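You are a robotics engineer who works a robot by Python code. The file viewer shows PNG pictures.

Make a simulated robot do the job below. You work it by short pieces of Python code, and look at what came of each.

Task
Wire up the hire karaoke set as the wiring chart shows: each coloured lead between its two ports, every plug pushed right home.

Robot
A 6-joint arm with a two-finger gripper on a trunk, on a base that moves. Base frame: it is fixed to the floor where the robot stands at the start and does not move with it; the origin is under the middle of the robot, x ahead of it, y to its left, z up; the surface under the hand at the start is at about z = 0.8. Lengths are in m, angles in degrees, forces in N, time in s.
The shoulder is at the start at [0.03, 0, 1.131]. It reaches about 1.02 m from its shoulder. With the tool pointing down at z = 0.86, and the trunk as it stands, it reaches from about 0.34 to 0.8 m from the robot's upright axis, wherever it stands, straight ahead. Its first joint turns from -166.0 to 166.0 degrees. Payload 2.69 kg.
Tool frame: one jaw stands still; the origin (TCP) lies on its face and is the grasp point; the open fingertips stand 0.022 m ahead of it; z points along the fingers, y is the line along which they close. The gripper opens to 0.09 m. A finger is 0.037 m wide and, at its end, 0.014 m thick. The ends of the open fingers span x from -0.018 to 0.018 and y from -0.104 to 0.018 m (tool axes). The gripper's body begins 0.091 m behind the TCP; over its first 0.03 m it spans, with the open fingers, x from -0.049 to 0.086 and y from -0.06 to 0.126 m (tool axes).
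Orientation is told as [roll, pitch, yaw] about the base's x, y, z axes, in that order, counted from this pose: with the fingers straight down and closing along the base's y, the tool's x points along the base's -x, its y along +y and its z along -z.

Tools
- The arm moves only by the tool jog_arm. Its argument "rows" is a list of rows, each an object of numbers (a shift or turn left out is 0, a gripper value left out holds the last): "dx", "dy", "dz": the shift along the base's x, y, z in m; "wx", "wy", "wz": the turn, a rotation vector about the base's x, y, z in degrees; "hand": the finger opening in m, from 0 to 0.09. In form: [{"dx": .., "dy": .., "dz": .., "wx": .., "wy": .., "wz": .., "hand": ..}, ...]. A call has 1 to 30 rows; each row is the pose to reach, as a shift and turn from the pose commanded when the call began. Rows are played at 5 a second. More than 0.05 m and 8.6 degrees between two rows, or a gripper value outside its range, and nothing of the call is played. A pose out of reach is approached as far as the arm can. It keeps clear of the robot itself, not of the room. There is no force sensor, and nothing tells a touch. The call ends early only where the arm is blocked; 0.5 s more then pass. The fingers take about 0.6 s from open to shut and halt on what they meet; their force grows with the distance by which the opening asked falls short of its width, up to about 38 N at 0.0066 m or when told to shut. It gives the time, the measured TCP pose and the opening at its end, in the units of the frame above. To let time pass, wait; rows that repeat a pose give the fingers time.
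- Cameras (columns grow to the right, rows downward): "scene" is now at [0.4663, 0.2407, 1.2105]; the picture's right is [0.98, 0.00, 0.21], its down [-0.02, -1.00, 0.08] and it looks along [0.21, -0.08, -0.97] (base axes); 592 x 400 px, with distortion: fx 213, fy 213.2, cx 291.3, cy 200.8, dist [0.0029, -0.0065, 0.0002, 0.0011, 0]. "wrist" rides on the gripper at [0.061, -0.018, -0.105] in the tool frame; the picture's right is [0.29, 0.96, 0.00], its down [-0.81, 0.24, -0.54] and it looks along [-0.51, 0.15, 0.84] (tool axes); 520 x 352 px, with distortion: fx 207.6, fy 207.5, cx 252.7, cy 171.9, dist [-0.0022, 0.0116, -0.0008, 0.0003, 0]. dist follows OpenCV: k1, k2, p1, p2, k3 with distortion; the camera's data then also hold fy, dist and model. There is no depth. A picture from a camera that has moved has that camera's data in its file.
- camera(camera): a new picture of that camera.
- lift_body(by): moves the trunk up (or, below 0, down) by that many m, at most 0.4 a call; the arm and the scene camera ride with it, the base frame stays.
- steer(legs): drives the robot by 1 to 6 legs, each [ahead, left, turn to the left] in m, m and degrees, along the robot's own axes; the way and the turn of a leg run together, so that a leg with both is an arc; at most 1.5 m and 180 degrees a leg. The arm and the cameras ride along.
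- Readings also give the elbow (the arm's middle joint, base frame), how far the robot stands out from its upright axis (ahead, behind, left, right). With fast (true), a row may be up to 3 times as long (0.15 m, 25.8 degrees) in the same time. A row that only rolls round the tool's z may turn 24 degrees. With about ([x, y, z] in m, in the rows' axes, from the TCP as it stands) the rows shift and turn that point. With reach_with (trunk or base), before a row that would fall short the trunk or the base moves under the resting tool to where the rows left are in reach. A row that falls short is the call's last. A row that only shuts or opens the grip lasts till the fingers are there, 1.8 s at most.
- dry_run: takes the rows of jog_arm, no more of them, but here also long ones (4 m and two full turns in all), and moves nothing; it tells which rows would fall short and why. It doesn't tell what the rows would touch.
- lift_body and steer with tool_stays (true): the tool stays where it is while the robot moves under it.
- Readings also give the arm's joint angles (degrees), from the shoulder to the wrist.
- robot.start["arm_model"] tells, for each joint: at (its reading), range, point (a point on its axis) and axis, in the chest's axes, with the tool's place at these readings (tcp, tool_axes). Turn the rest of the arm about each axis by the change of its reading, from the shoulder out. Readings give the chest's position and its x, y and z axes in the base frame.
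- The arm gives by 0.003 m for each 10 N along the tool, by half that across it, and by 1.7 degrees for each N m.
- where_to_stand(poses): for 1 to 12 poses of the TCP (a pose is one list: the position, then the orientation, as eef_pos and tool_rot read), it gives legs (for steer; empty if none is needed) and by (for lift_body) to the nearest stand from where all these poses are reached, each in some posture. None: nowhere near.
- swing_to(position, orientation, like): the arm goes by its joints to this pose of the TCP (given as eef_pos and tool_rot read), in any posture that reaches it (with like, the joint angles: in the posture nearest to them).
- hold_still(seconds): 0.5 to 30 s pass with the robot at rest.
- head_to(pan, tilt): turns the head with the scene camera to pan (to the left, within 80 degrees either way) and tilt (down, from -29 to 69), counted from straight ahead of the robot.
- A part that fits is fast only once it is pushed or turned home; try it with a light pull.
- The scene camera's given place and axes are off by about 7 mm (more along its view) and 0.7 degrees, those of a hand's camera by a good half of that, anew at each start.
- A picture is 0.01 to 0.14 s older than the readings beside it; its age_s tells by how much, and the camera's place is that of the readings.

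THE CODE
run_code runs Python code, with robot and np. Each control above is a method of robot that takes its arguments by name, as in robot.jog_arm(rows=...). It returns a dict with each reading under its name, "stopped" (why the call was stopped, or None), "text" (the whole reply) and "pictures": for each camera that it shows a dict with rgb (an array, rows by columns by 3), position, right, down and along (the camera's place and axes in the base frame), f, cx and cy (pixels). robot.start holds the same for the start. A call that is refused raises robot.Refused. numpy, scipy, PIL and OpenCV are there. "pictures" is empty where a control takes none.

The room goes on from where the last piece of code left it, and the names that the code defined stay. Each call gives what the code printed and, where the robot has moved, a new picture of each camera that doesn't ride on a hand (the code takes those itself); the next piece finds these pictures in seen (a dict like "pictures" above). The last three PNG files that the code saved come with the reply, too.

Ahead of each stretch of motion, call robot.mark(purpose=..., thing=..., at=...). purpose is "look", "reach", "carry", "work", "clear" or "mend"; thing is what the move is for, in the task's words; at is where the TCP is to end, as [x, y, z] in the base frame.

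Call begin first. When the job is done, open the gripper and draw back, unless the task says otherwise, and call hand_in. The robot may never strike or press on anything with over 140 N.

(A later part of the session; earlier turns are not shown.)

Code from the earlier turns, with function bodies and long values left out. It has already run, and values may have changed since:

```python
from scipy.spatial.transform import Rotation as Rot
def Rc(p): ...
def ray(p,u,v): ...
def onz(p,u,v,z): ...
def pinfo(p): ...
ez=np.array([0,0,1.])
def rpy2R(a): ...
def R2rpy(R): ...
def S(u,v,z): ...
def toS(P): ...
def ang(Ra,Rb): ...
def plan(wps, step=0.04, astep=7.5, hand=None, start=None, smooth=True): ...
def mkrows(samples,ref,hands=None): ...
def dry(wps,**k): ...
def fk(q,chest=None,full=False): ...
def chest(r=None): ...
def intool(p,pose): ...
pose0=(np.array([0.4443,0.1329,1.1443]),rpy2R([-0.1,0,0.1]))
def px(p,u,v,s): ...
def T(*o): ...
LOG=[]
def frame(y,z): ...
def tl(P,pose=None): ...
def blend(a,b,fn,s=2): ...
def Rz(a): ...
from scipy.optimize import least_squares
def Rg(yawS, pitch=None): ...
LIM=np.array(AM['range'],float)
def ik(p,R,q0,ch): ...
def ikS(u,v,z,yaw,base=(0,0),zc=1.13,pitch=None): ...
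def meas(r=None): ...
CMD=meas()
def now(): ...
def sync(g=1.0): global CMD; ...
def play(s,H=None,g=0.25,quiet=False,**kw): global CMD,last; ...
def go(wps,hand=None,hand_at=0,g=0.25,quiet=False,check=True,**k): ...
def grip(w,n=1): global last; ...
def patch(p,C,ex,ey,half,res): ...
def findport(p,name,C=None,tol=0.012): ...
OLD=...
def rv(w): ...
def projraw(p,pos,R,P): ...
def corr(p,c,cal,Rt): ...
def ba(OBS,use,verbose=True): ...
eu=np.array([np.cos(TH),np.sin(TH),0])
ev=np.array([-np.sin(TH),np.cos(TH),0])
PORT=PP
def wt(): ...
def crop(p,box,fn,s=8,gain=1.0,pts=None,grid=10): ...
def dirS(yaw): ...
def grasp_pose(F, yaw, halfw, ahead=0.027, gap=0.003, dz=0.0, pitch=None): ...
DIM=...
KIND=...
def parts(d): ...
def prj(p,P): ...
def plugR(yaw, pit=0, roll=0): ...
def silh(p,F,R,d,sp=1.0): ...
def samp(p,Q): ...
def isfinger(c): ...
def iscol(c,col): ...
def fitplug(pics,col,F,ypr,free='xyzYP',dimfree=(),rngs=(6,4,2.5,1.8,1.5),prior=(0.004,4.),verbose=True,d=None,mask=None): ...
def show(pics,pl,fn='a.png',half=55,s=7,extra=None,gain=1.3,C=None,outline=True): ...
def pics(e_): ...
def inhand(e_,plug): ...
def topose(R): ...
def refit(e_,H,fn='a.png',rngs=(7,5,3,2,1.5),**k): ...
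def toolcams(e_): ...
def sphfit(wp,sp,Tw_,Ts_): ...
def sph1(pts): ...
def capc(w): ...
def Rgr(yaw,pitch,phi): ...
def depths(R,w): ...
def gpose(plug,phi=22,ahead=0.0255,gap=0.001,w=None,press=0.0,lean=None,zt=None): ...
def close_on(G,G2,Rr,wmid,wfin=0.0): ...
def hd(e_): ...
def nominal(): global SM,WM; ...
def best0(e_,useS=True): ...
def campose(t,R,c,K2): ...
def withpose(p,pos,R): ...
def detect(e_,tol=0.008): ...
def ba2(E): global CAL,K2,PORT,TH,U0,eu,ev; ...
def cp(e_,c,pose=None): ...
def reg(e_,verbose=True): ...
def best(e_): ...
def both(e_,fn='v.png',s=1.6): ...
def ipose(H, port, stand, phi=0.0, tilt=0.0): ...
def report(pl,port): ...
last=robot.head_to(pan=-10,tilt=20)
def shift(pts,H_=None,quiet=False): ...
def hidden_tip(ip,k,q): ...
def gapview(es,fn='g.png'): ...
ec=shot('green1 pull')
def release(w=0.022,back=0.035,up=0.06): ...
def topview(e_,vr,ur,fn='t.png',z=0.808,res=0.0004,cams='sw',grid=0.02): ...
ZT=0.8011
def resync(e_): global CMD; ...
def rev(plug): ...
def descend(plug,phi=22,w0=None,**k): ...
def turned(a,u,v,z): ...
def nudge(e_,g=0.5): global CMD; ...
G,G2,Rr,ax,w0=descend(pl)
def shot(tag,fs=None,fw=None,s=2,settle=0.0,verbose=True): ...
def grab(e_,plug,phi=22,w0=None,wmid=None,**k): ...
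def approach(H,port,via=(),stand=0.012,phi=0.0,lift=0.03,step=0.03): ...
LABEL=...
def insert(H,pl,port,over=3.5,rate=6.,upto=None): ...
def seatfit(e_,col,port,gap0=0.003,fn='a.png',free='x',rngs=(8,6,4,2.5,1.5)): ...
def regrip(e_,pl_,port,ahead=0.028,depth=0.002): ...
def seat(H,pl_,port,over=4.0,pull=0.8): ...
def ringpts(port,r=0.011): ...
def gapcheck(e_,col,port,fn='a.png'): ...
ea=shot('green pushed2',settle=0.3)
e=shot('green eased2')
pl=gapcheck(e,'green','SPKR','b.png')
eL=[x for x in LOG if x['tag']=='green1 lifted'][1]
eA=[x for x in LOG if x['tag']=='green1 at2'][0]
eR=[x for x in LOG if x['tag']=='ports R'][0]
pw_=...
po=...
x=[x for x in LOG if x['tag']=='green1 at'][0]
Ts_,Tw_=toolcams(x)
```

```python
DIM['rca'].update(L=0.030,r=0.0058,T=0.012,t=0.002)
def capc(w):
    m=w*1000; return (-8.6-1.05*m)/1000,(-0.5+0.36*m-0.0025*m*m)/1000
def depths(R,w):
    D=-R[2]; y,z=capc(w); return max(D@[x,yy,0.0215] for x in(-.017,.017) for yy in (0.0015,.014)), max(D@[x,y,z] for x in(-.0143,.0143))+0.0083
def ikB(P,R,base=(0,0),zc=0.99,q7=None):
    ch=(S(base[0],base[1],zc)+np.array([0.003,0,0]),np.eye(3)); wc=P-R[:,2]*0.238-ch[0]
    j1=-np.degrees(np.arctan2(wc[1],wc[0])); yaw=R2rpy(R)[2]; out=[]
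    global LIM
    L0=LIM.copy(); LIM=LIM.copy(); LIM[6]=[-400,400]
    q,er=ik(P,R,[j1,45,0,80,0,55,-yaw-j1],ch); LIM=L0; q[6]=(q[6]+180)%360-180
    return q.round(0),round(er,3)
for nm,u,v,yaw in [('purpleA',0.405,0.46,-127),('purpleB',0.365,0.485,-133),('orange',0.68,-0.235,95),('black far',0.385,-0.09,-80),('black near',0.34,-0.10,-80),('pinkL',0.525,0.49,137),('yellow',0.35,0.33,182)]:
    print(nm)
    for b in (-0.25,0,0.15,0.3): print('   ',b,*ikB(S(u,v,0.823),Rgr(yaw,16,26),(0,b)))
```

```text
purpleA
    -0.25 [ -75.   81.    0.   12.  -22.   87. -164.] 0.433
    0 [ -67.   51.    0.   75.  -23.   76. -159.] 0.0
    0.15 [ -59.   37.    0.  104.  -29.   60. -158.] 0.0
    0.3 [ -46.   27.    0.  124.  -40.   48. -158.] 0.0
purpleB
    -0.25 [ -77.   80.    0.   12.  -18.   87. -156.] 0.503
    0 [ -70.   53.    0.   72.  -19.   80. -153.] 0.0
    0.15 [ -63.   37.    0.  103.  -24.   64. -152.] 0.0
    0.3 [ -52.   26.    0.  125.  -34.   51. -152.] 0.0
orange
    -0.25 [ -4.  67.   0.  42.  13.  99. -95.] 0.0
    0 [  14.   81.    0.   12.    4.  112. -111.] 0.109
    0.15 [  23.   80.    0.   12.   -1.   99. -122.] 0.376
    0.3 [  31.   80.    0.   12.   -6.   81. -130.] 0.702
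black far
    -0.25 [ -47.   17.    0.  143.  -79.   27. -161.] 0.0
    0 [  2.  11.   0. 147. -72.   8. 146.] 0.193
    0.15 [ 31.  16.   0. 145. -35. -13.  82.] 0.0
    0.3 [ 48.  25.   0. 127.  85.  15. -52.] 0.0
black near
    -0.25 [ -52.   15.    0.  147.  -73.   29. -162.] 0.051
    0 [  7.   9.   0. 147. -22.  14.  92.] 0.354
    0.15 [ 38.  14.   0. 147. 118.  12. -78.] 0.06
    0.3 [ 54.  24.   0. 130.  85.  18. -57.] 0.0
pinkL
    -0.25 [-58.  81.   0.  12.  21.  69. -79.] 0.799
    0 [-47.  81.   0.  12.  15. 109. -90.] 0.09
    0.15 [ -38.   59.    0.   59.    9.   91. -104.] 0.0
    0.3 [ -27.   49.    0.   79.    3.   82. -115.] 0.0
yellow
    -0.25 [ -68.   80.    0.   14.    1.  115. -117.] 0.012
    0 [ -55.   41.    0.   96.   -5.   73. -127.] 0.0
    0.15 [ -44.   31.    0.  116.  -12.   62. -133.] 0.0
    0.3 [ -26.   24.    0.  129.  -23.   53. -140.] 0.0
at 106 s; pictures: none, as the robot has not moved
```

```python
def letgo(port,col,w=0.021):
    robot.mark(purpose='clear',thing=col+' plug in '+LABEL[port],at=(CMD[0]+S(-0.04,0,0.05)).tolist())
    t,R=now()
    play([(t,R),(t+R[:,1]*0.0007,R),(t+R[:,1]*0.0015-R[:,2]*0.006-eu*0.001,R),(t+R[:,1]*0.0015-R[:,2]*0.02-eu*0.005,R)],[w]*4,g=0,quiet=True)
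GP={'jack':dict(phi=24,ahead=0.0255,wc=0.0112,w0=0.0175),'rca':dict(phi=26,ahead=0.019,wc=0.0085,w0=0.0145)}
def gset(plug,**o):
    g=dict(GP[KIND[plug['col']]]); g.update(o); k=dict(ahead=g['ahead'],lean=g.get('lean'),zt=g.get('zt'))
    G,Rr=gpose(plug,g['phi'],w=g['w0'],gap=0.001,**k); G2,_=gpose(plug,g['phi'],w=g['wc'],gap=-0.0005,**k)
    return G,G2,Rr,rv(dirS(plug['ypr'][0])*np.radians(g['phi']))@ez,g
def mk(col,u,v,yaw):
    d=DIM[KIND[col]]; F=S(u,v,ZT+d.get('h',d['r'])); return dict(F=F,ypr=np.array([yaw,0,0.]),d=d,R=plugR(yaw),col=col)
eT=[x for x in LOG if x['tag']=='green1 hang'][0]
pA=mk('purple',0.392,0.443,-127); pA=fitplug([cp(eL,'s'),cp(eT,'s'),cp(OLD[1],'s',pose0)],'purple',pA['F'],pA['ypr'],free='xyY',rngs=(6,4,2.5,1.8),prior=(0.008,5))
G,G2,Rr,ax,g=gset(pA); print(toS(G),toS(G2))
letgo('SPKR','green')
robot.mark(purpose='reach',thing='purple lead, first plug',at=G2.tolist())
t,R=now()
go([(t+S(-0.06,0.01,0.05),R),(S(0.54,0.25,0.95),Rgr(80,10,8)),(S(0.46,0.40,0.93),Rgr(160,12,16)),(G+ax*0.06,Rr),(G+ax*0.035,Rr)],step=0.035,astep=8.3,hand=g['w0'],hand_at=0.3,g=0)
e=shot('purple1 hover',settle=0.4); both(e)
pl=fitplug(pics(e),'purple',pA['F'],pA['ypr'],dimfree=('L','r','T','t'),rngs=(9,6,4,2.5,1.8,1.5)); show(pics(e),pl)
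```

```text
purple F [0.3914 0.4425 0.8069] ypr [-124.6    0.     0. ] tip [0.3846 0.4326 0.8069] {} n [(74, 0), (22, 9), (28, 9)] med 0.15
[0.4004 0.4594 0.827 ] [0.4005 0.4593 0.8232]
Traceback (most recent call last):
  File "code67", line 19, in <module>
    go([(t+S(-0.06,0.01,0.05),R),(S(0.54,0.25,0.95),Rgr(80,10,8)),(S(0.46,0.40,0.93),Rgr(160,12,16)),(G+ax*0.06,Rr),(G+ax*0.035,Rr)],step=0.035,astep=8.3,hand=g['w0'],hand_at=0.3,g=0)
    ~~^^^^^^^^^^^^^^^^^^^^^^^^^^^^^^^^^^^^^^^^^^^^^^^^^^^^^^^^^^^^^^^^^^^^^^^^^^^^^^^^^^^^^^^^^^^^^^^^^^^^^^^^^^^^^^^^^^^^^^^^^^^^^^^^^^^^^^^^^^^^^^^^^^^^^^^^^^^^^^^^^^^^^^^^^^^^^^^^^
  File "code21", line 25, in go
    if 'would fall short' in tx: raise RuntimeError(tx)
                                 ^^^^^^^^^^^^^^^^^^^^^^
RuntimeError: would fall short: row 23, 24, 25, 26, 27, 28, 29, 30 (row 23: joint 6 at its end (1 is at the shoulder); short by 0.004 m and 66.0 degrees; another posture of the arm reaches the last pose; with reach_with the robot looks for a place from which the rows are in reach)
at 107 s; pictures: scene
```

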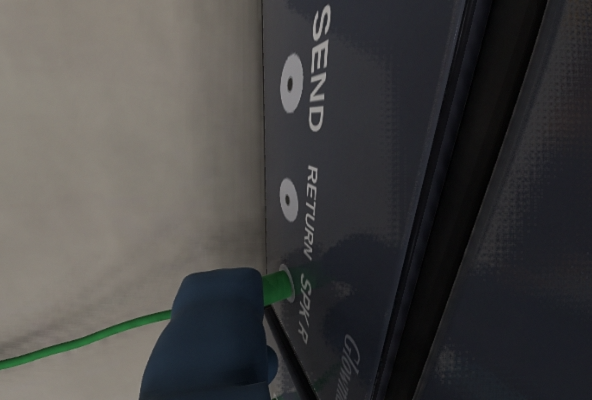

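```python
def mkrows(samples,ref,hands=None):
    rows=[]; wp=np.zeros(3)
    for i,(p,R) in enumerate(samples):
        d=p-ref[0]; w=np.degrees(Rot.from_matrix(R@ref[1].T).as_rotvec()); n=np.linalg.norm(w)
        if n>1e-6:
            w2=w*(n-360)/n
            if np.linalg.norm(w2-wp)<np.linalg.norm(w-wp): w=w2
        wp=w
        row=dict(dx=d[0],dy=d[1],dz=d[2],wx=w[0],wy=w[1],wz=w[2])
        if hands is not None and hands[i] is not None: row['hand']=hands[i]
        rows.append({k:round(float(v),5) for k,v in row.items()})
    return rows
def track(s,every=3):
    q=np.array(last['joint angles'],float); ch=chest()
    for i,(p,R) in enumerate(s):
        q,er=ik(p,R,q,ch)
        if i%every==0 or i==len(s)-1 or er>0.01: print(i,toS(p).round(3),q.round(0),round(er,3))
t,R=now()
wps=[(t+S(-0.06,0.01,0.04),R),(S(0.54,0.25,0.95),Rgr(80,10,8)),(S(0.46,0.40,0.93),Rgr(160,12,16)),(G+ax*0.06,Rr),(G+ax*0.035,Rr)]
s=plan(wps,step=0.035,astep=8.0); track(s,6)
go(wps,step=0.035,astep=8.0,hand=g['w0'],hand_at=0.3,g=0)
e=shot('purple1 hover',settle=0.4); both(e)
pl=fitplug(pics(e),'purple',pA['F'],pA['ypr'],dimfree=('L','r','T','t'),rngs=(9,6,4,2.5,1.8,1.5)); show(pics(e),pl)
```

```text
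0 [0.689 0.117 0.881] [-18.  37.   0.  88.  -4.  40.  12.] 0.0
6 [0.599 0.18  0.928] [-22.  27.   0.  96.   9.  47. -26.] 0.0
12 [0.538 0.255 0.949] [-28.  29.   0.  90.  14.  64. -67.] 0.0
18 [0.49  0.343 0.938] [-40.  37.   0.  78.   9.  79. -97.] 0.0
24 [0.442 0.417 0.919] [ -53.   45.    0.   68.   -3.   89. -127.] 0.0
30 [0.39  0.464 0.888] [ -67.   46.    0.   72.  -19.   84. -155.] 0.0
33 [0.388 0.468 0.858] [ -69.   47.    0.   76.  -23.   78. -161.] 0.0
t 115.6 uvz [0.3872 0.4674 0.8581] err mm [-0.6 -0.7 -0.4] aerr 0.28 w 0.0145 q [-68.4, 46.9, 0.0, 76.6, -23.2, 78.0, -160.6] zc 0.9894
  reg {'s': [], 'w': ['RET', 'SEND']} rms 0.03 d [ 0.3  0.5 -0.3] vs cmd [-1.1  0.2 -0.6]
purple F [0.391  0.4422 0.8082] ypr [-126.9   -0.     0. ] tip [0.3831 0.4317 0.8082] {'L': np.float64(170.21), 'r': np.float64(5.0), 'T': np.float64(13.16), 't': np.float64(1.64)} n [(83, 41), (115, 18)] med 0.25
at 116 s; pictures: scene, v.png, a.png
```

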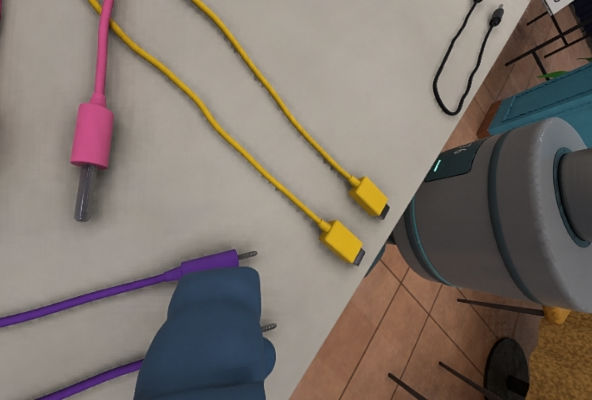

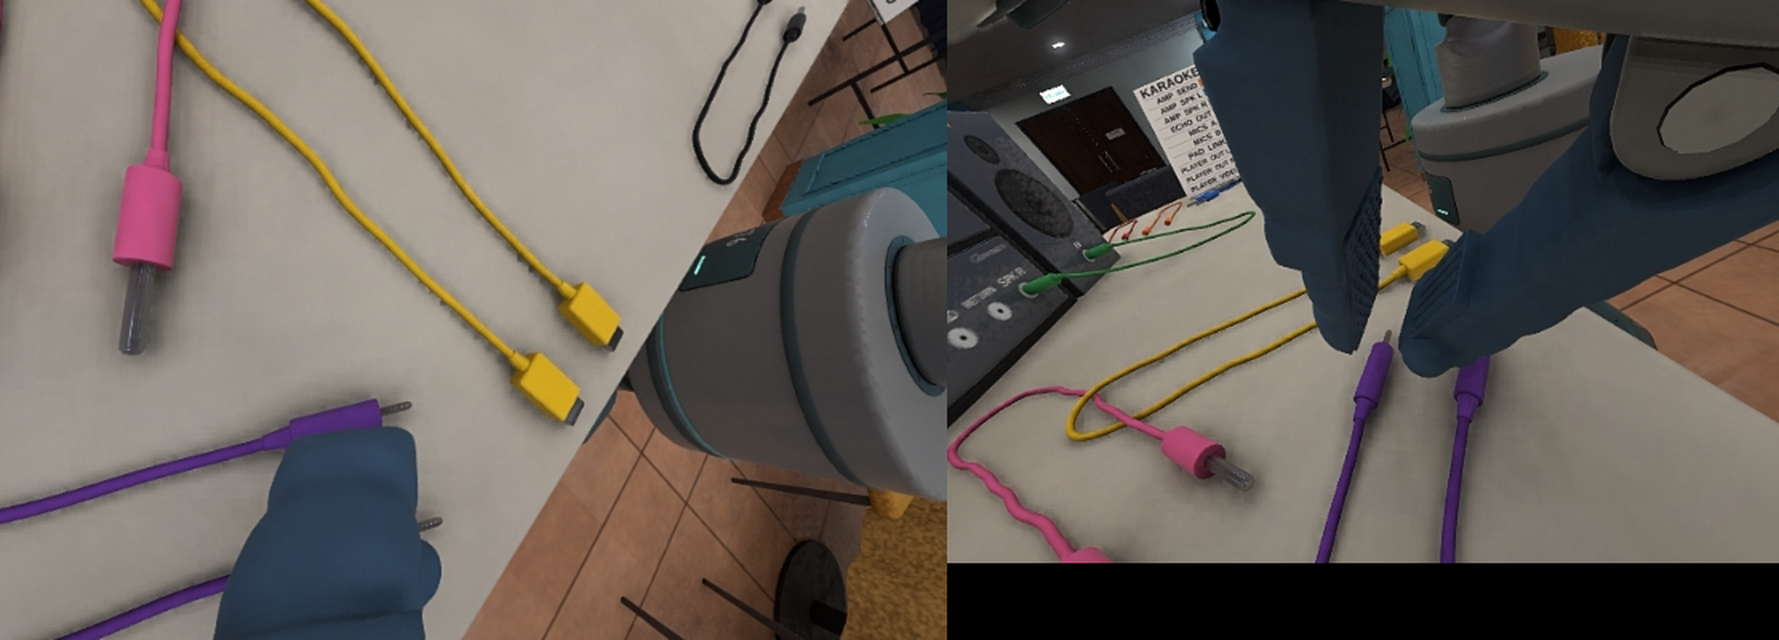

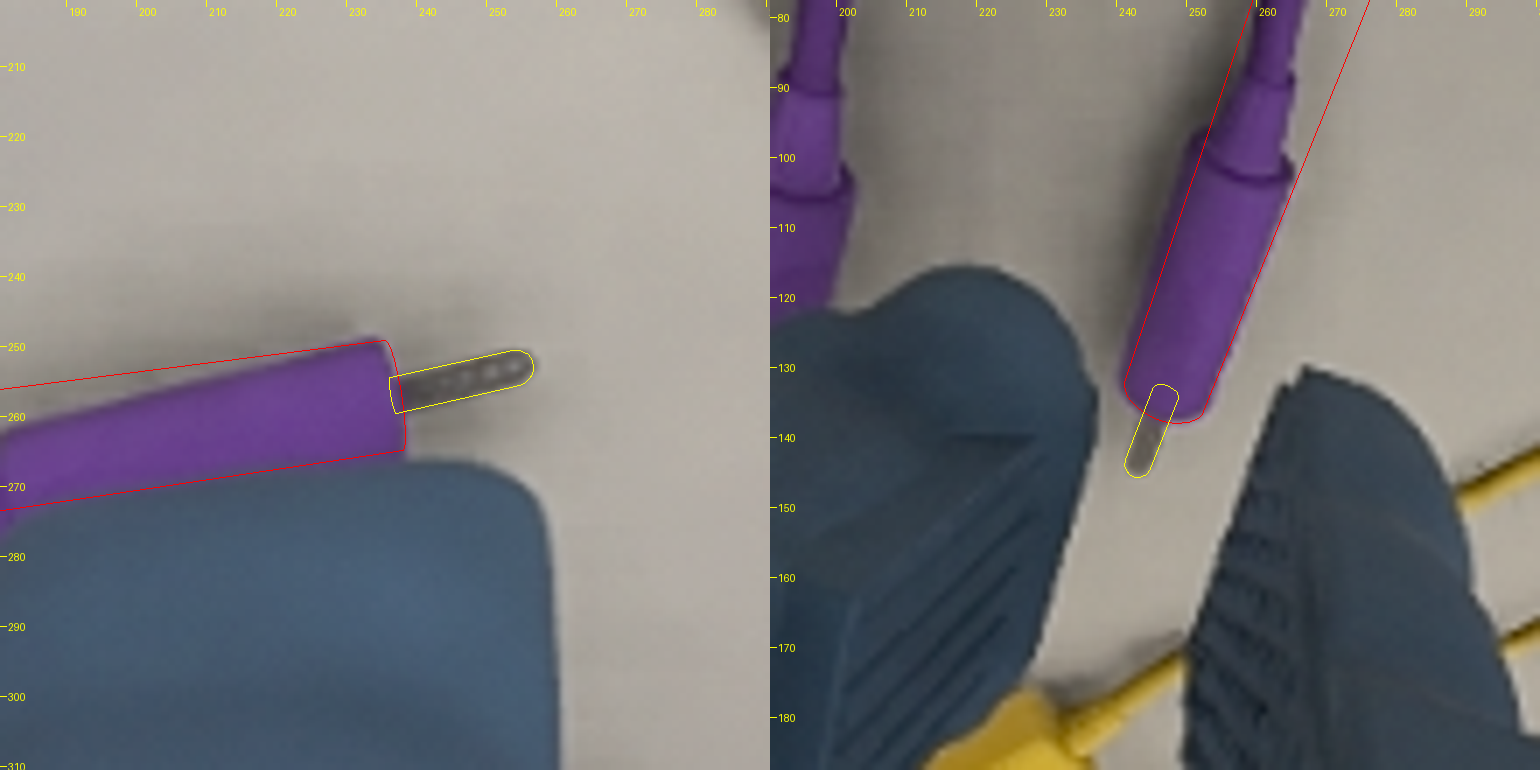

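```python
DIM['rca'].update(L=0.032,r=0.0055,T=0.013,t=0.0016)
pl=fitplug(pics(e),'purple',pl['F'],pl['ypr'],rngs=(3,2,1.5))
pl=fitplug(pics(e),'purple',pl['F'],pl['ypr'],dimfree=('L','r','T','t'),rngs=(1.8,1.5,1.5)); show(pics(e),pl)
Sx=cp(e,'s'); 
for uv in [(358,255),(383,211)]: print(toS(onz(Sx,*uv,0.807)))
py=fitplug([Sx],'yellow',S(0.323,0.381,ZT+0.005),[183,0,0],free='xyY',rngs=(5,3,2))
py=fitplug([Sx,cp(OLD[0],'s',pose0),cp(OLD[0],'w',pose0)][:1],'yellow',py['F'],py['ypr'],free='xyY',dimfree=('L','r','h','T','t','k'),rngs=(2,1.5,1.5)); show([Sx],py,'b.png',half=50,s=10)
```

```text
purple F [0.3909 0.4424 0.808 ] ypr [-125.     0.6    0. ] tip [0.3835 0.4318 0.8081] {} n [(79, 39), (89, 17)] med 0.21
purple F [0.391  0.4427 0.808 ] ypr [-124.7    0.1    0. ] tip [0.3833 0.4315 0.808 ] {'L': np.float64(31.2), 'r': np.float64(5.71), 'T': np.float64(13.62), 't': np.float64(1.63)} n [(77, 41), (89, 18)] med 0.13
[0.317  0.3769 0.807 ]
[0.3204 0.3285 0.807 ]
yellow F [0.322  0.3795 0.8061] ypr [187.5   0.    0. ] tip [0.313  0.3783 0.8061] {} n [(59, 27)] med 0.31
yellow F [0.3224 0.3783 0.8061] ypr [185.3   0.    0. ] tip [0.3137 0.3775 0.8061] {'L': np.float64(29.89), 'r': np.float64(9.27), 'h': np.float64(5.83), 'T': np.float64(8.73), 't': np.float64(6.84), 'k': np.float64(2.79)} n [(96, 29)] med 0.07
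at 116 s; pictures: a.png, b.png
```

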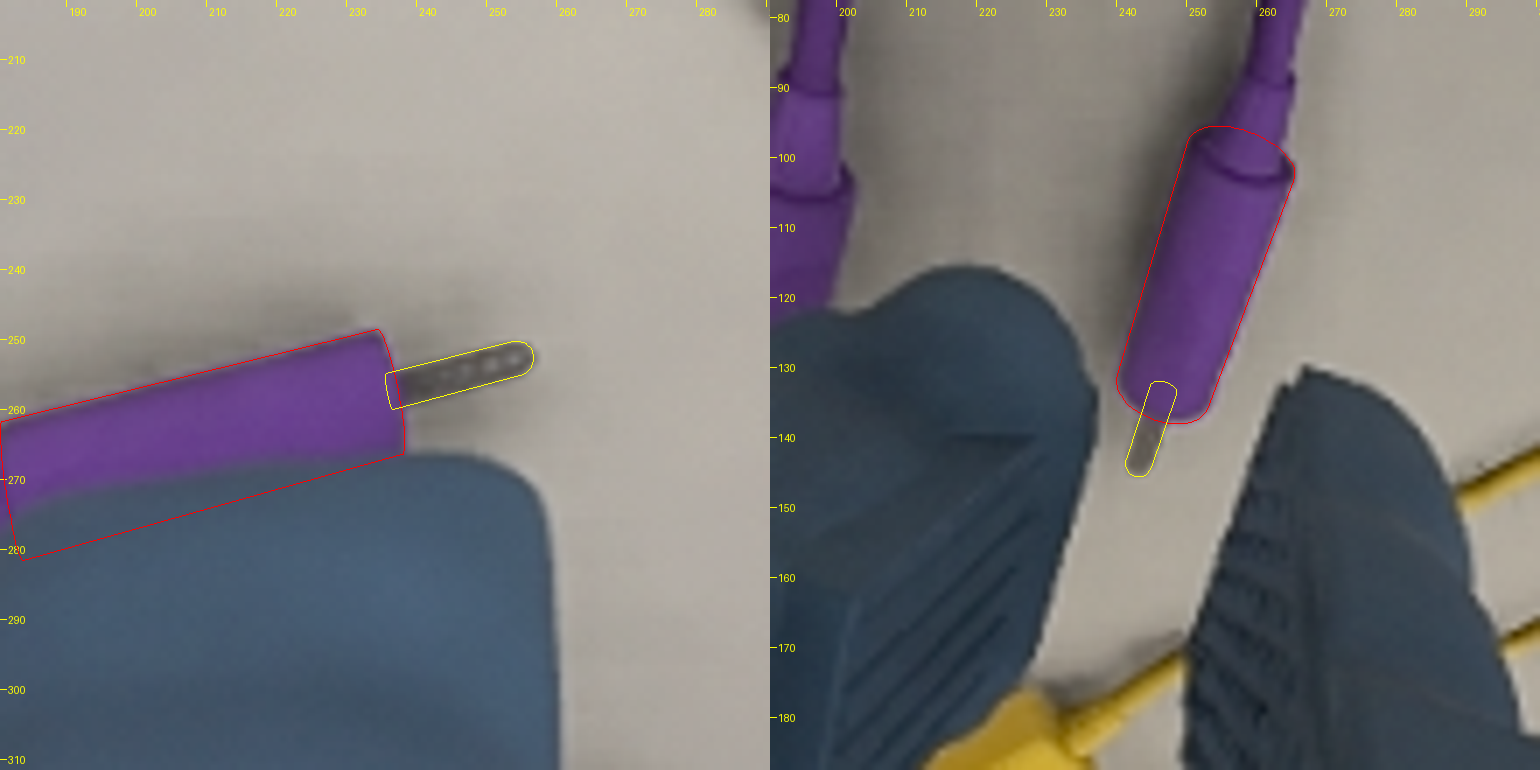

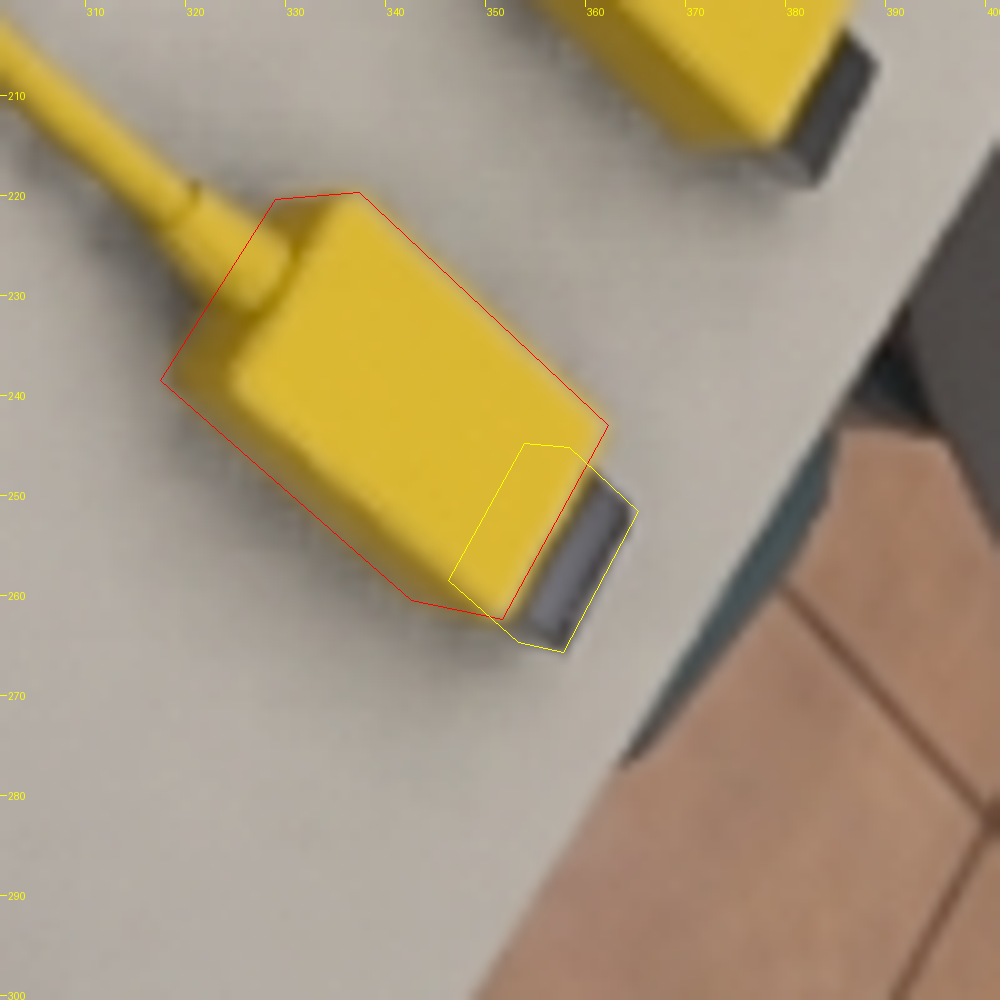

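```python
DIM['rca'].update(L=0.031,r=0.0056,T=0.0136,t=0.0016); DIM['hdmi'].update(L=0.030,r=0.0093,h=0.0058,T=0.0087,t=0.0068,k=0.0027)
def grab(e_,plug,press=0.003,**o):
    nudge(e_,0.7); d_=plug['d']; mid=plug['F']-plug['R'][:,0]*d_['L']/2
    zt=0.5*(ZT+min(max(mid[2]-d_.get('h',d_['r']),ZT-0.002),ZT+0.002)); G,G2,Rr,ax,g=gset(plug,zt=o.pop('zt',zt),**o)
    s=plan([(G,Rr)],step=0.014); d=G2-G; G3=G2-ez*press; w1=max(g['w0']-0.0035,g['wc']+0.001) if g['w0']-g['wc']>0.004 else g['w0']
    s+=[(G+d*0.6,Rr),(G2-ez*press*.5,Rr),(G3,Rr),(G3,Rr)]
    play(s,[g['w0']]*(len(s)-4)+[w1]*3+[0.0],g=0)
    Hh=dict(F=Rr.T@(plug['F']-G2),R=Rr.T@plug['R'],col=plug['col'])
    e2_=shot(plug['col']+' closed'); Hh,pl_=refit(e2_,Hh,rngs=(4,3,2,1.5),prior=(0.003,2.)); print('  rear',((Hh['F']-Hh['R'][:,0]*d_['L'])*1000).round(1),'G2 z %.4f'%G2[2],'tcp z %.4f'%best(e2_)[0][2])
    return e2_,Hh,pl_
pl['d']=DIM['rca']
e,H,pl=grab(e,pl)
```

```text
t 117.4 uvz [0.4007 0.4582 0.8219] err mm [ 0.6 -1.3  1. ] aerr 0.25 w 0.0035 q [-67.1, 49.3, 0.0, 77.8, -24.2, 73.9, -159.9] zc 0.9894
  reg {'s': [], 'w': ['RET']} rms 0.01 d [0.1 0.  0.4] vs cmd [ 0.8 -0.2  1.9]
purple F [0.3917 0.4428 0.8081] ypr [-126.5    0.5    0. ] tip [0.3836 0.4319 0.8082] {} n [(0, 47), (42, 0)] med 0.15
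  in tool F [-14.2  -4.8  18.6] lean 14.6 side -1.2
  rear [15.8 -4.1 10.7] G2 z 0.8239 tcp z 0.8227
at 117 s; pictures: scene, a.png
```

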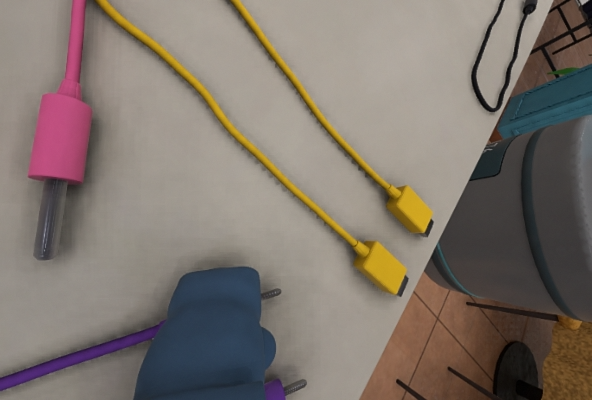

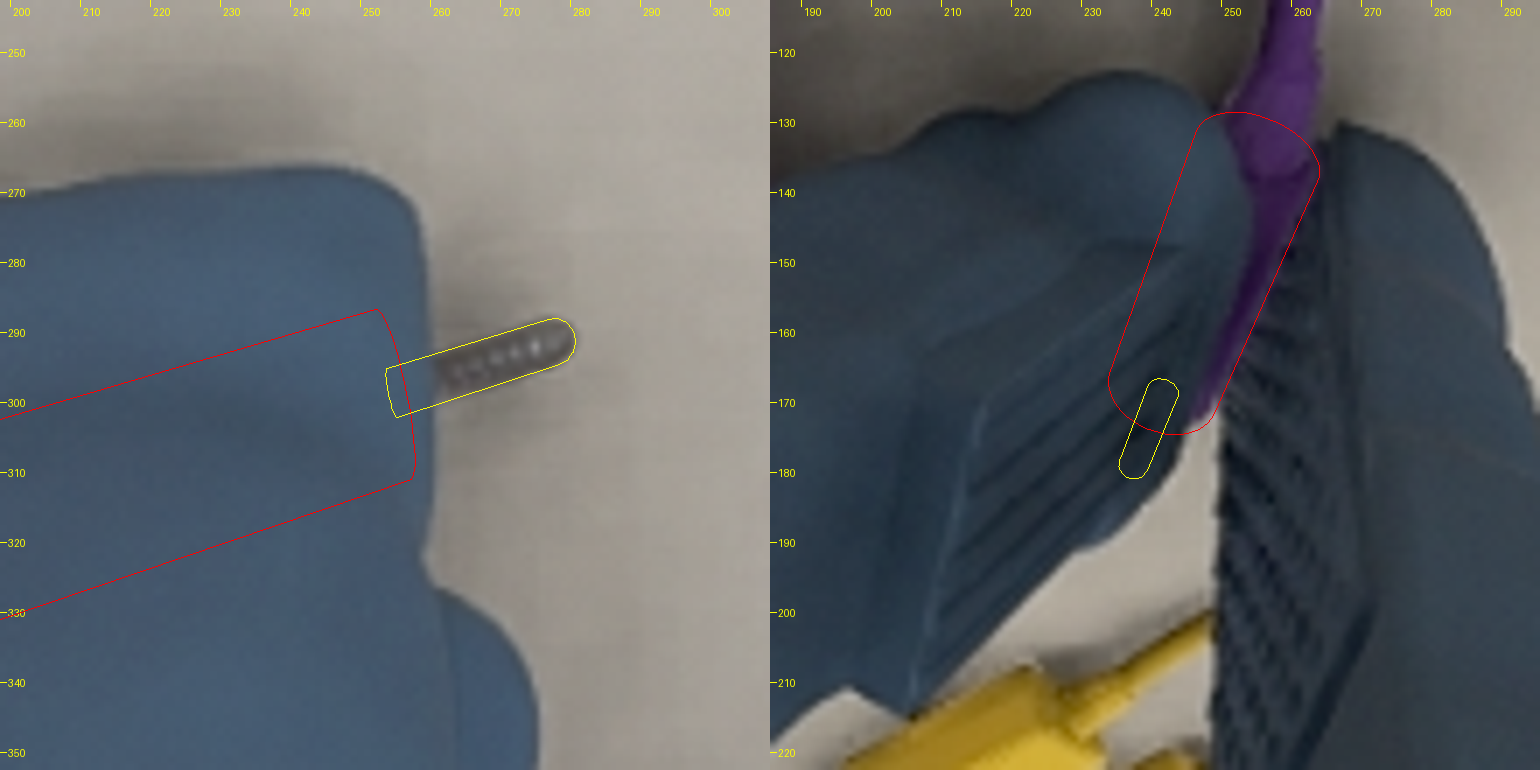

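```python
robot.mark(purpose='carry',thing='purple lead, first plug',at=(CMD[0]+ez*0.025).tolist())
shift([(0,0,8),(0,0,18),(0,0,25)])
e=shot('purple1 lifted',settle=0.4); both(e); H2,pl=refit(e,H,rngs=(4,3,2,1.5),prior=(0.003,2.))
```

```text
t 118.4 uvz [0.3982 0.4579 0.8463] err mm [-1.9 -1.6  0.4] aerr 0.30 w 0.0003 q [-67.1, 47.2, 0.0, 77.8, -23.9, 75.7, -160.8] zc 0.9894
  reg {'s': [], 'w': ['RET']} rms 0.03 d [ 0.5  0.7 -0.6] vs cmd [-1.6 -0.5 -0.4]
few edges 5
purple F [0.3895 0.4424 0.8303] ypr [-126.1    0.5    0. ] tip [0.3814 0.4314 0.8304] {} n [(0, 6), (0, 0)] med 1.43
  in tool F [-14.1  -4.9  19. ] lean 14.8 side -1.1
at 118 s; pictures: scene, v.png, a.png
```

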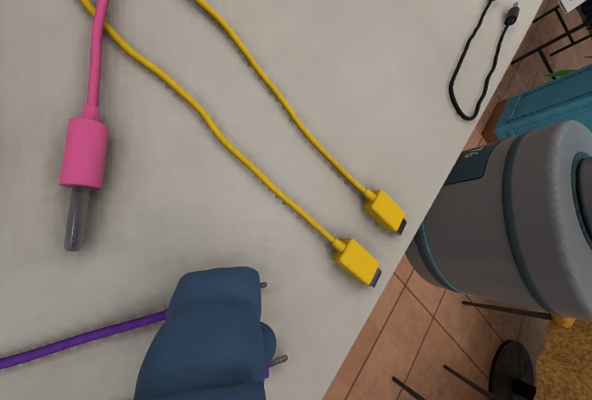

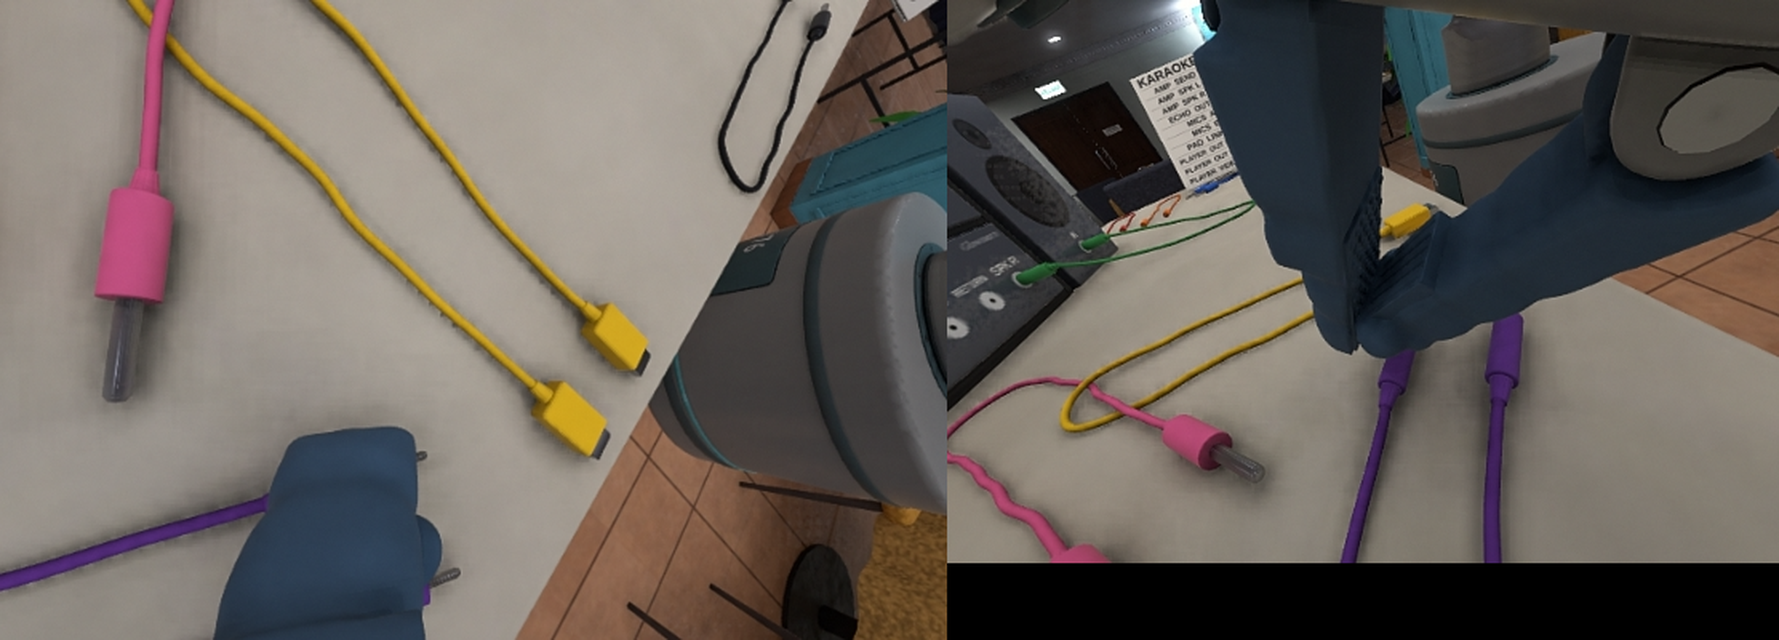

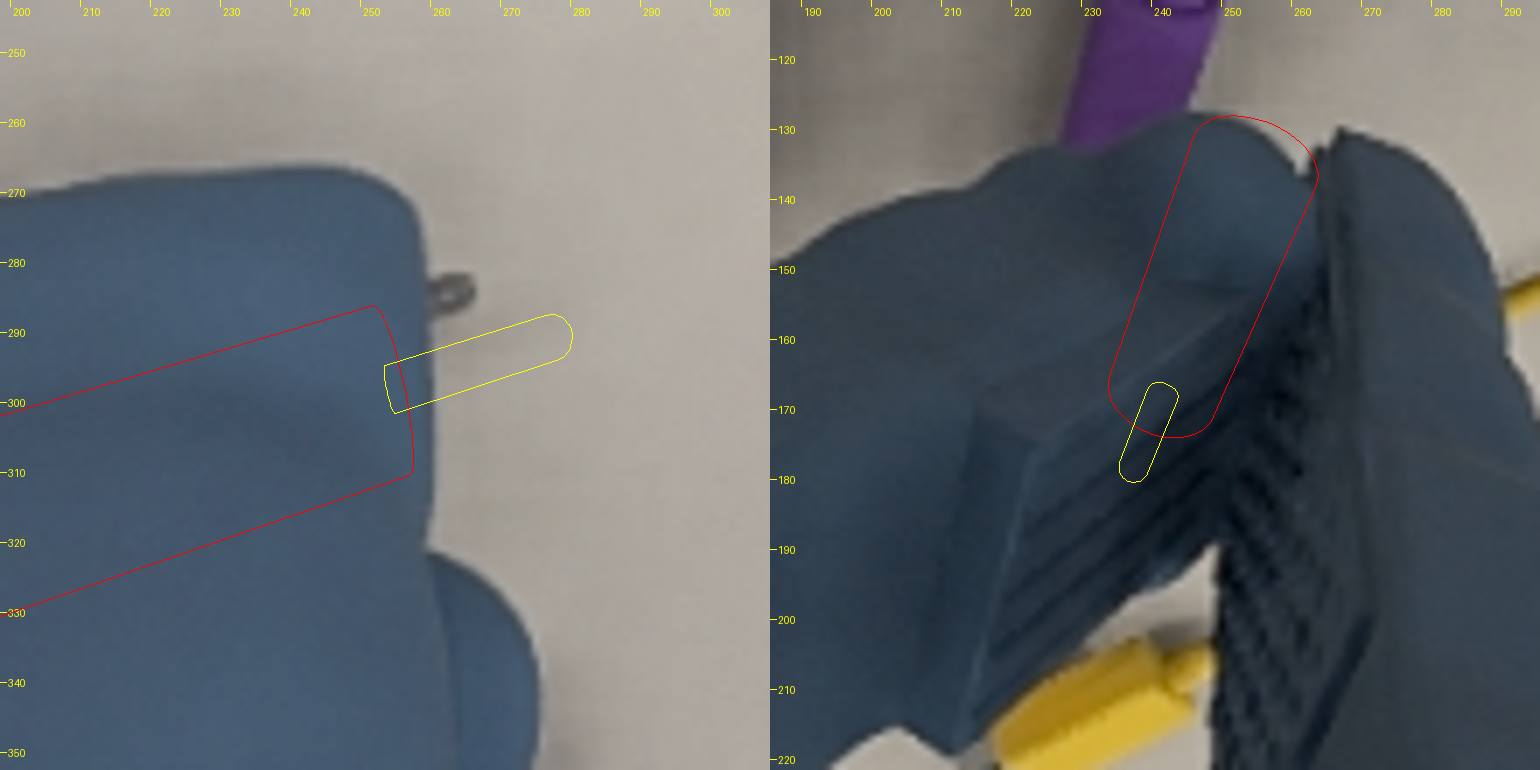

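```python
Wt=withpose(w0,*campose(np.zeros(3),np.eye(3),'w',K2)) if isinstance(w0,dict) else withpose(OLD[0]['w'],*campose(np.zeros(3),np.eye(3),'w',K2))
def capfit(p,y0,z0):
    # sphere at x=+14.3 mm fitted to the finger outline in the wrist picture
    c=np.array([0.0143,y0,z0]); W_=withpose(p,*campose(np.zeros(3),np.eye(3),'w',K2)); W_.pop('rgbf',None); o=W_['position']
    for rng in (6,3,1.5):
        d=(c-o)/np.linalg.norm(c-o); e1=np.cross(d,[0,1,0]); e1/=np.linalg.norm(e1); e1*=np.sign(e1[0]); e2=np.cross(d,e1); e2*=np.sign(e2[1]); pts=[]; cu=prj(W_,c)[0]
        for a in np.radians(np.arange(-50,45,5)):
            q=prj(W_,c+0.0083*(np.cos(a)*e1+np.sin(a)*e2))[0]; n=(q-cu)/np.linalg.norm(q-cu); ts=np.arange(-rng,rng,.2); Q=q+ts[:,None]*n
            gm=np.linalg.norm(samp(W_,Q+n*.5)-samp(W_,Q-n*.5),axis=1); m=gm.argmax(); w=np.maximum(gm-.6*gm[m],0)*(abs(ts-ts[m])<1); pts.append(ray(W_,*(q+n*(w@ts)/w.sum()))[1])
        s=least_squares(lambda x:(np.linalg.norm(np.cross(np.array([0.0143,*x])-o,pts),axis=1)-0.0083)*1000,c[1:],x_scale=.001,loss='cauchy',f_scale=.2); c[1:]=s.x
    return c[1:]*1000
print('open',capfit(OLD[0]['w'],-0.1,0.012).round(1))
for x in LOG:
    if x['tag'] in('chart pre','chart closed','green1 at','green1 at2','green1 closed','green1 pre','green2 closed','green2 turned','green closed','green pre SPKR','green regrip','green eased2','purple1 hover','purple closed','purple1 lifted'):
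        print(x['tag'].ljust(16),x['width'],capfit(x['w'],*capc(x['width'])).round(1),'tcp z %.4f'%best(x)[0][2],'cmd %.4f'%x['cmd'][0][2],'D',(-best(x)[1][2]).round(3))
```

```text
open [-101.2   13.2]
Traceback (most recent call last):
  File "code72", line 16, in <module>
    print(x['tag'].ljust(16),x['width'],capfit(x['w'],*capc(x['width'])).round(1),'tcp z %.4f'%best(x)[0][2],'cmd %.4f'%x['cmd'][0][2],'D',(-best(x)[1][2]).round(3))
                                                                                                                        ~^^^^^^^
KeyError: 'cmd'
at 118 s; pictures: none, as the robot has not moved
```

```python
for x in LOG:
    if x['tag'] in('chart pre','chart closed','green1 at','green1 at2','green1 closed','green1 pre','green2 at','green2 closed','green2 turned','green closed','green pre SPKR','green regrip','green eased2','purple1 hover','purple closed','purple1 lifted'):
        print(x['tag'].ljust(16),x['width'],capfit(x['w'],*capc(x['width'])).round(1),'tcp z %.4f'%best(x)[0][2],'cmd %.4f'%x.get('cmd',x['pose'])[0][2],'D',(-best(x)[1][2]).round(3))
for tag,col,F,y in [('green1 at2','green',(0.570,0.584,0.81),-12),('green1 closed','green',(0.571,0.585,0.81),-15),('green closed','green',(0.578,0.163,0.808),62),('purple closed','purple',(0.3917,0.4428,0.808),-126)]:
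    x=[x for x in LOG if x['tag']==tag][0]; p_=fitplug(pics(x),col,S(*F),[y,0,0],rngs=(5,3,2,1.5),prior=(0.003,2)); h_=inhand(x,p_); print('   ',tag,(h_['F']*1000).round(1),((h_['F']-h_['R'][:,0]*.031)*1000).round(1))
```

```text
chart pre        0.0347 [-44.6   8.2] tcp z 1.1133 cmd 1.1139 D [-0.002 -0.498  0.867]
chart closed     0.0027 [-13.1   1.8] tcp z 1.0509 cmd 1.0509 D [-0.004 -0.497  0.868]
green1 at        0.0266 [-36.6   7.8] tcp z 0.8289 cmd 0.8289 D [0.308 0.009 0.951]
green1 at2       0.0207 [-31.2   7.1] tcp z 0.8284 cmd 0.8287 D [ 0.207 -0.371  0.905]
green1 closed    0.0113 [-21.7   4.9] tcp z 0.8239 cmd 0.8239 D [ 0.207 -0.375  0.903]
green1 pre       0.0113 [-21.7   4.7] tcp z 0.8502 cmd 0.8498 D [ 0.229 -0.005  0.973]
green2 at        0.0199 [-30.3   7.3] tcp z 0.8283 cmd 0.8256 D [ 0.063 -0.372  0.926]
green2 closed    0.0084 [-19.1   4. ] tcp z 0.8243 cmd 0.8211 D [ 0.063 -0.375  0.925]
green2 closed    0.0099 [-20.3   4.3] tcp z 0.8235 cmd 0.8181 D [ 0.069 -0.379  0.923]
green2 turned    0.0094 [-19.9   4.1] tcp z 0.8288 cmd 0.8257 D [ 0.074 -0.375  0.924]
green closed     0.0088 [-19.7   4.3] tcp z 0.8250 cmd 0.8238 D [ 0.259 -0.378  0.889]
green pre SPKR   0.0082 [-19.   4.] tcp z 0.8632 cmd 0.8643 D [0.267 0.005 0.964]
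green regrip     0.0134 [-23.9   5.5] tcp z 0.8504 cmd 0.8514 D [0.263 0.005 0.965]
green eased2     0.013 [-23.8   5.4] tcp z 0.8505 cmd 0.8514 D [0.26  0.006 0.966]
purple1 hover    0.0145 [-24.8   5.6] tcp z 0.8578 cmd 0.8585 D [ 0.253 -0.437  0.863]
purple closed    0.0035 [-14.7   2.4] tcp z 0.8227 cmd 0.8209 D [ 0.245 -0.436  0.866]
purple1 lifted   0.0003 [-8.3 -0.4] tcp z 0.8454 cmd 0.8459 D [ 0.247 -0.434  0.866]
green F [0.5714 0.5845 0.8079] ypr [-12.4  -2.4   0. ] tip [0.6007 0.5781 0.8066] {} n [(36, 65), (96, 32)] med 0.14
    green1 at2 [-22.2  -9.5  23.8] [ 7.7 -9.4 15.5]
green F [0.5719 0.5854 0.8081] ypr [-15.4  -1.4   0. ] tip [0.6008 0.5775 0.8074] {} n [(42, 72), (44, 37)] med 0.16
    green1 closed [-23.4  -6.9  20. ] [ 6.7 -5.5 12.8]
green F [0.5784 0.1637 0.808 ] ypr [62.  -0.1  0. ] tip [0.5925 0.1902 0.808 ] {} n [(32, 80), (46, 33)] med 0.18
    green closed [-21.4  -6.6  22.6] [ 8.4 -5.6 14.3]
purple F [0.3917 0.4428 0.808 ] ypr [-126.6    0.6    0. ] tip [0.3836 0.4319 0.8082] {} n [(0, 47), (42, 0)] med 0.16
    purple closed [-14.2  -4.8  18.6] [15.8 -4.1 10.8]
at 118 s; pictures: none, as the robot has not moved
```

```python
def capc(w):
    m=w*1000; return (-10.5-1.0*m)/1000,(0.9+0.37*m-0.0026*m*m)/1000
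def depths(R,w):
    D=-R[2]; y,z=capc(w)
    return max(D@[x,yy,0.0205] for x in(-.0165,.0165) for yy in (0.0015,.014)), max(D@[x,y,z-0.001] for x in(-.0143,.0143))+0.0083
def edgeu(e_,v0,v1,cams='sw'):
    out=[]
    for c in cams:
        p=cp(e_,c); us=np.arange(0.280,0.320,0.0002)
        for v in np.arange(v0,v1,0.005):
            P=us[:,None]*eu+v*ev+ZT*ez; Q=(P-p['position'])@Rc(p)
            if Q[:,2].min()<0.02: continue
            uv=prj(p,P); Hh,Ww=p['rgb'].shape[:2]
            if uv.min()<2 or uv[:,0].max()>Ww-3 or uv[:,1].max()>Hh-3: continue
            cc=samp(p,uv); gm=np.linalg.norm(cc[6:]-cc[:-6],axis=1); m=gm.argmax(); a=cc[min(m+22,len(cc)-1)]; b=cc[max(m-16,0)]
            if gm[m]>12 and a.min()>70 and 0.8<a[2]/a[0]<0.98 and not isfinger(b): out.append((c,v,us[m+3]))
    for c in cams:
        o=np.array([x[1:] for x in out if x[0]==c])
        if len(o): print('edge',c,len(o),'u %.4f sd %.4f v %.3f..%.3f'%(np.median(o[:,1]),o[:,1].std(),o[:,0].min(),o[:,0].max()))
    return out
eH=[x for x in LOG if x['tag']=='purple1 hover'][0]
edgeu(eH,0.2,0.65); edgeu(e,0.2,0.65)
pB=fitplug(pics(e),'purple',S(0.352,0.466,ZT+0.0065),[-133,0,0],rngs=(12,9,6,4,2.5,1.5),free='xyY',prior=(0.01,6)); pB=fitplug(pics(e)+pics(eH),'purple',pB['F'],pB['ypr'],rngs=(2.5,1.5))
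topview(eH,(0.62,0.28),(0.58,0.27),res=0.00045)
```

```text
edge s 48 u 0.2970 sd 0.0006 v 0.205..0.475
edge w 29 u 0.2972 sd 0.0040 v 0.225..0.525
edge s 48 u 0.2974 sd 0.0033 v 0.200..0.640
edge w 30 u 0.2976 sd 0.0003 v 0.200..0.495
purple F [0.3497 0.4657 0.8076] ypr [-131.5    0.     0. ] tip [0.3406 0.4555 0.8076] {} n [(12, 41), (92, 0)] med 0.34
purple F [0.3499 0.4657 0.8083] ypr [-130.4    1.     0. ] tip [0.3411 0.4554 0.8085] {} n [(12, 42), (90, 0), (0, 38), (46, 0)] med 0.51
at 118 s; pictures: t.png
```

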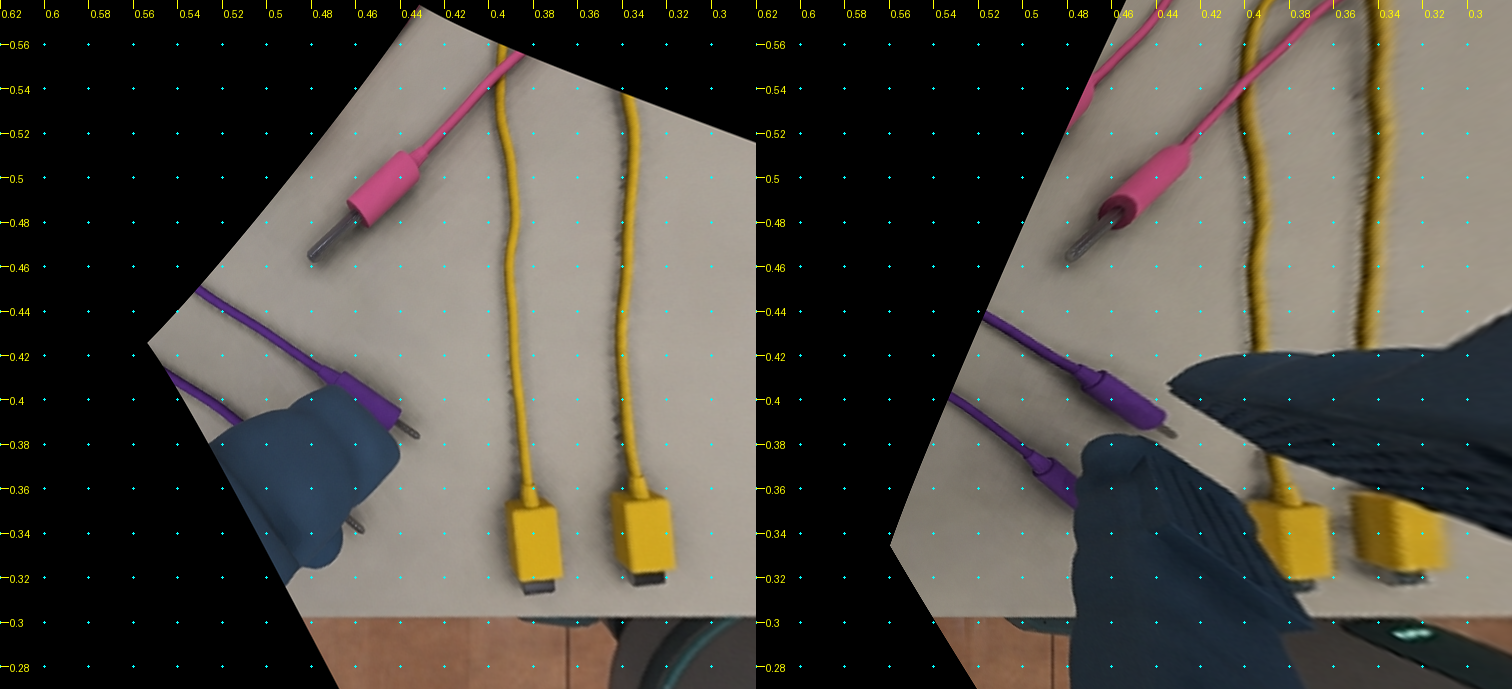

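```python
GP['rca']=dict(phi=18,ahead=0.020,wc=0.008,w0=0.0145)
def grab(e_,plug,press=0.003,wfin=0.0,**o):
    nudge(e_,0.7); d_=plug['d']; mid=plug['F']-plug['R'][:,0]*d_['L']/2
    zt=0.5*(ZT+min(max(mid[2]-d_.get('h',d_['r']),ZT-0.002),ZT+0.002)); G,G2,Rr,ax,g=gset(plug,zt=o.pop('zt',zt),**o)
    s=plan([(G,Rr)],step=0.014); d=G2-G; G3=G2-ez*press; w1=max(g['w0']-0.0035,g['wc']+0.001) if g['w0']-g['wc']>0.004 else g['w0']
    s+=[(G+d*0.6,Rr),(G2-ez*press*.5,Rr),(G3,Rr),(G3,Rr)]
    play(s,[g['w0']]*(len(s)-4)+[w1]*3+[wfin],g=0)
    Hh=dict(F=Rr.T@(plug['F']-G2),R=Rr.T@plug['R'],col=plug['col'])
    e2_=shot(plug['col']+' closed'); Hh,pl_=refit(e2_,Hh,rngs=(4,3,2,1.5),prior=(0.003,2.)); print('  rear',((Hh['F']-Hh['R'][:,0]*d_['L'])*1000).round(1),'G2 z %.4f'%G2[2],'tcp z %.4f'%best(e2_)[0][2])
    return e2_,Hh,pl_
pB['ypr'][1]=0; G,G2,Rr,ax,g=gset(pB); print(depths(Rr,0.0145),depths(Rr,0.008))
robot.mark(purpose='mend',thing='purple lead, first plug',at=G2.tolist())
nudge(e,0.5); t,R=now()
go([(G+ax*0.028,Rr)],step=0.025,hand=g['w0'],g=0)
e=shot('purple1 hoverB',settle=0.3)
pl=fitplug(pics(e),'purple',pB['F'],pB['ypr'],rngs=(4,2.5,1.8,1.5))
e,H,pl=grab(e,pl,press=0.0025,wfin=0.0065)
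```

```text
(np.float64(0.02260328620991052), np.float64(0.024087705287331965)) (np.float64(0.02260328620991052), np.float64(0.020228039622875935))
t 119.3 uvz [0.3567 0.4866 0.8516] err mm [-0.7  1.  -0.2] aerr 0.60 w 0.014 q [-68.4, 46.9, 0.0, 75.6, -14.0, 77.4, -159.6] zc 0.9894
  reg {'s': [], 'w': []} rms 0.00 d [0. 0. 0.] vs cmd [-0.4  1.3 -0.2]
purple F [0.3497 0.4674 0.8079] ypr [-130.5    0.3    0. ] tip [0.3408 0.457  0.808 ] {} n [(47, 37), (88, 18)] med 0.15
t 120.8 uvz [0.3621 0.4807 0.8242] err mm [-0.6 -1.9  2.4] aerr 0.24 w 0.0071 q [-67.7, 49.0, 0.0, 76.2, -14.3, 75.0, -159.5] zc 0.9909
  reg {'s': [], 'w': []} rms 0.00 d [0. 0. 0.] vs cmd [ 0.2 -1.3  2.3]
purple F [0.3493 0.4665 0.8085] ypr [-132.3   -1.     0. ] tip [0.3401 0.4564 0.8083] {} n [(0, 49), (46, 8)] med 0.18
  in tool F [-15.3  -5.6  19.5] lean 16.4 side -2.0
  rear [14.4 -4.5 10.7] G2 z 0.8243 tcp z 0.8240
at 121 s; pictures: scene, a.png
```

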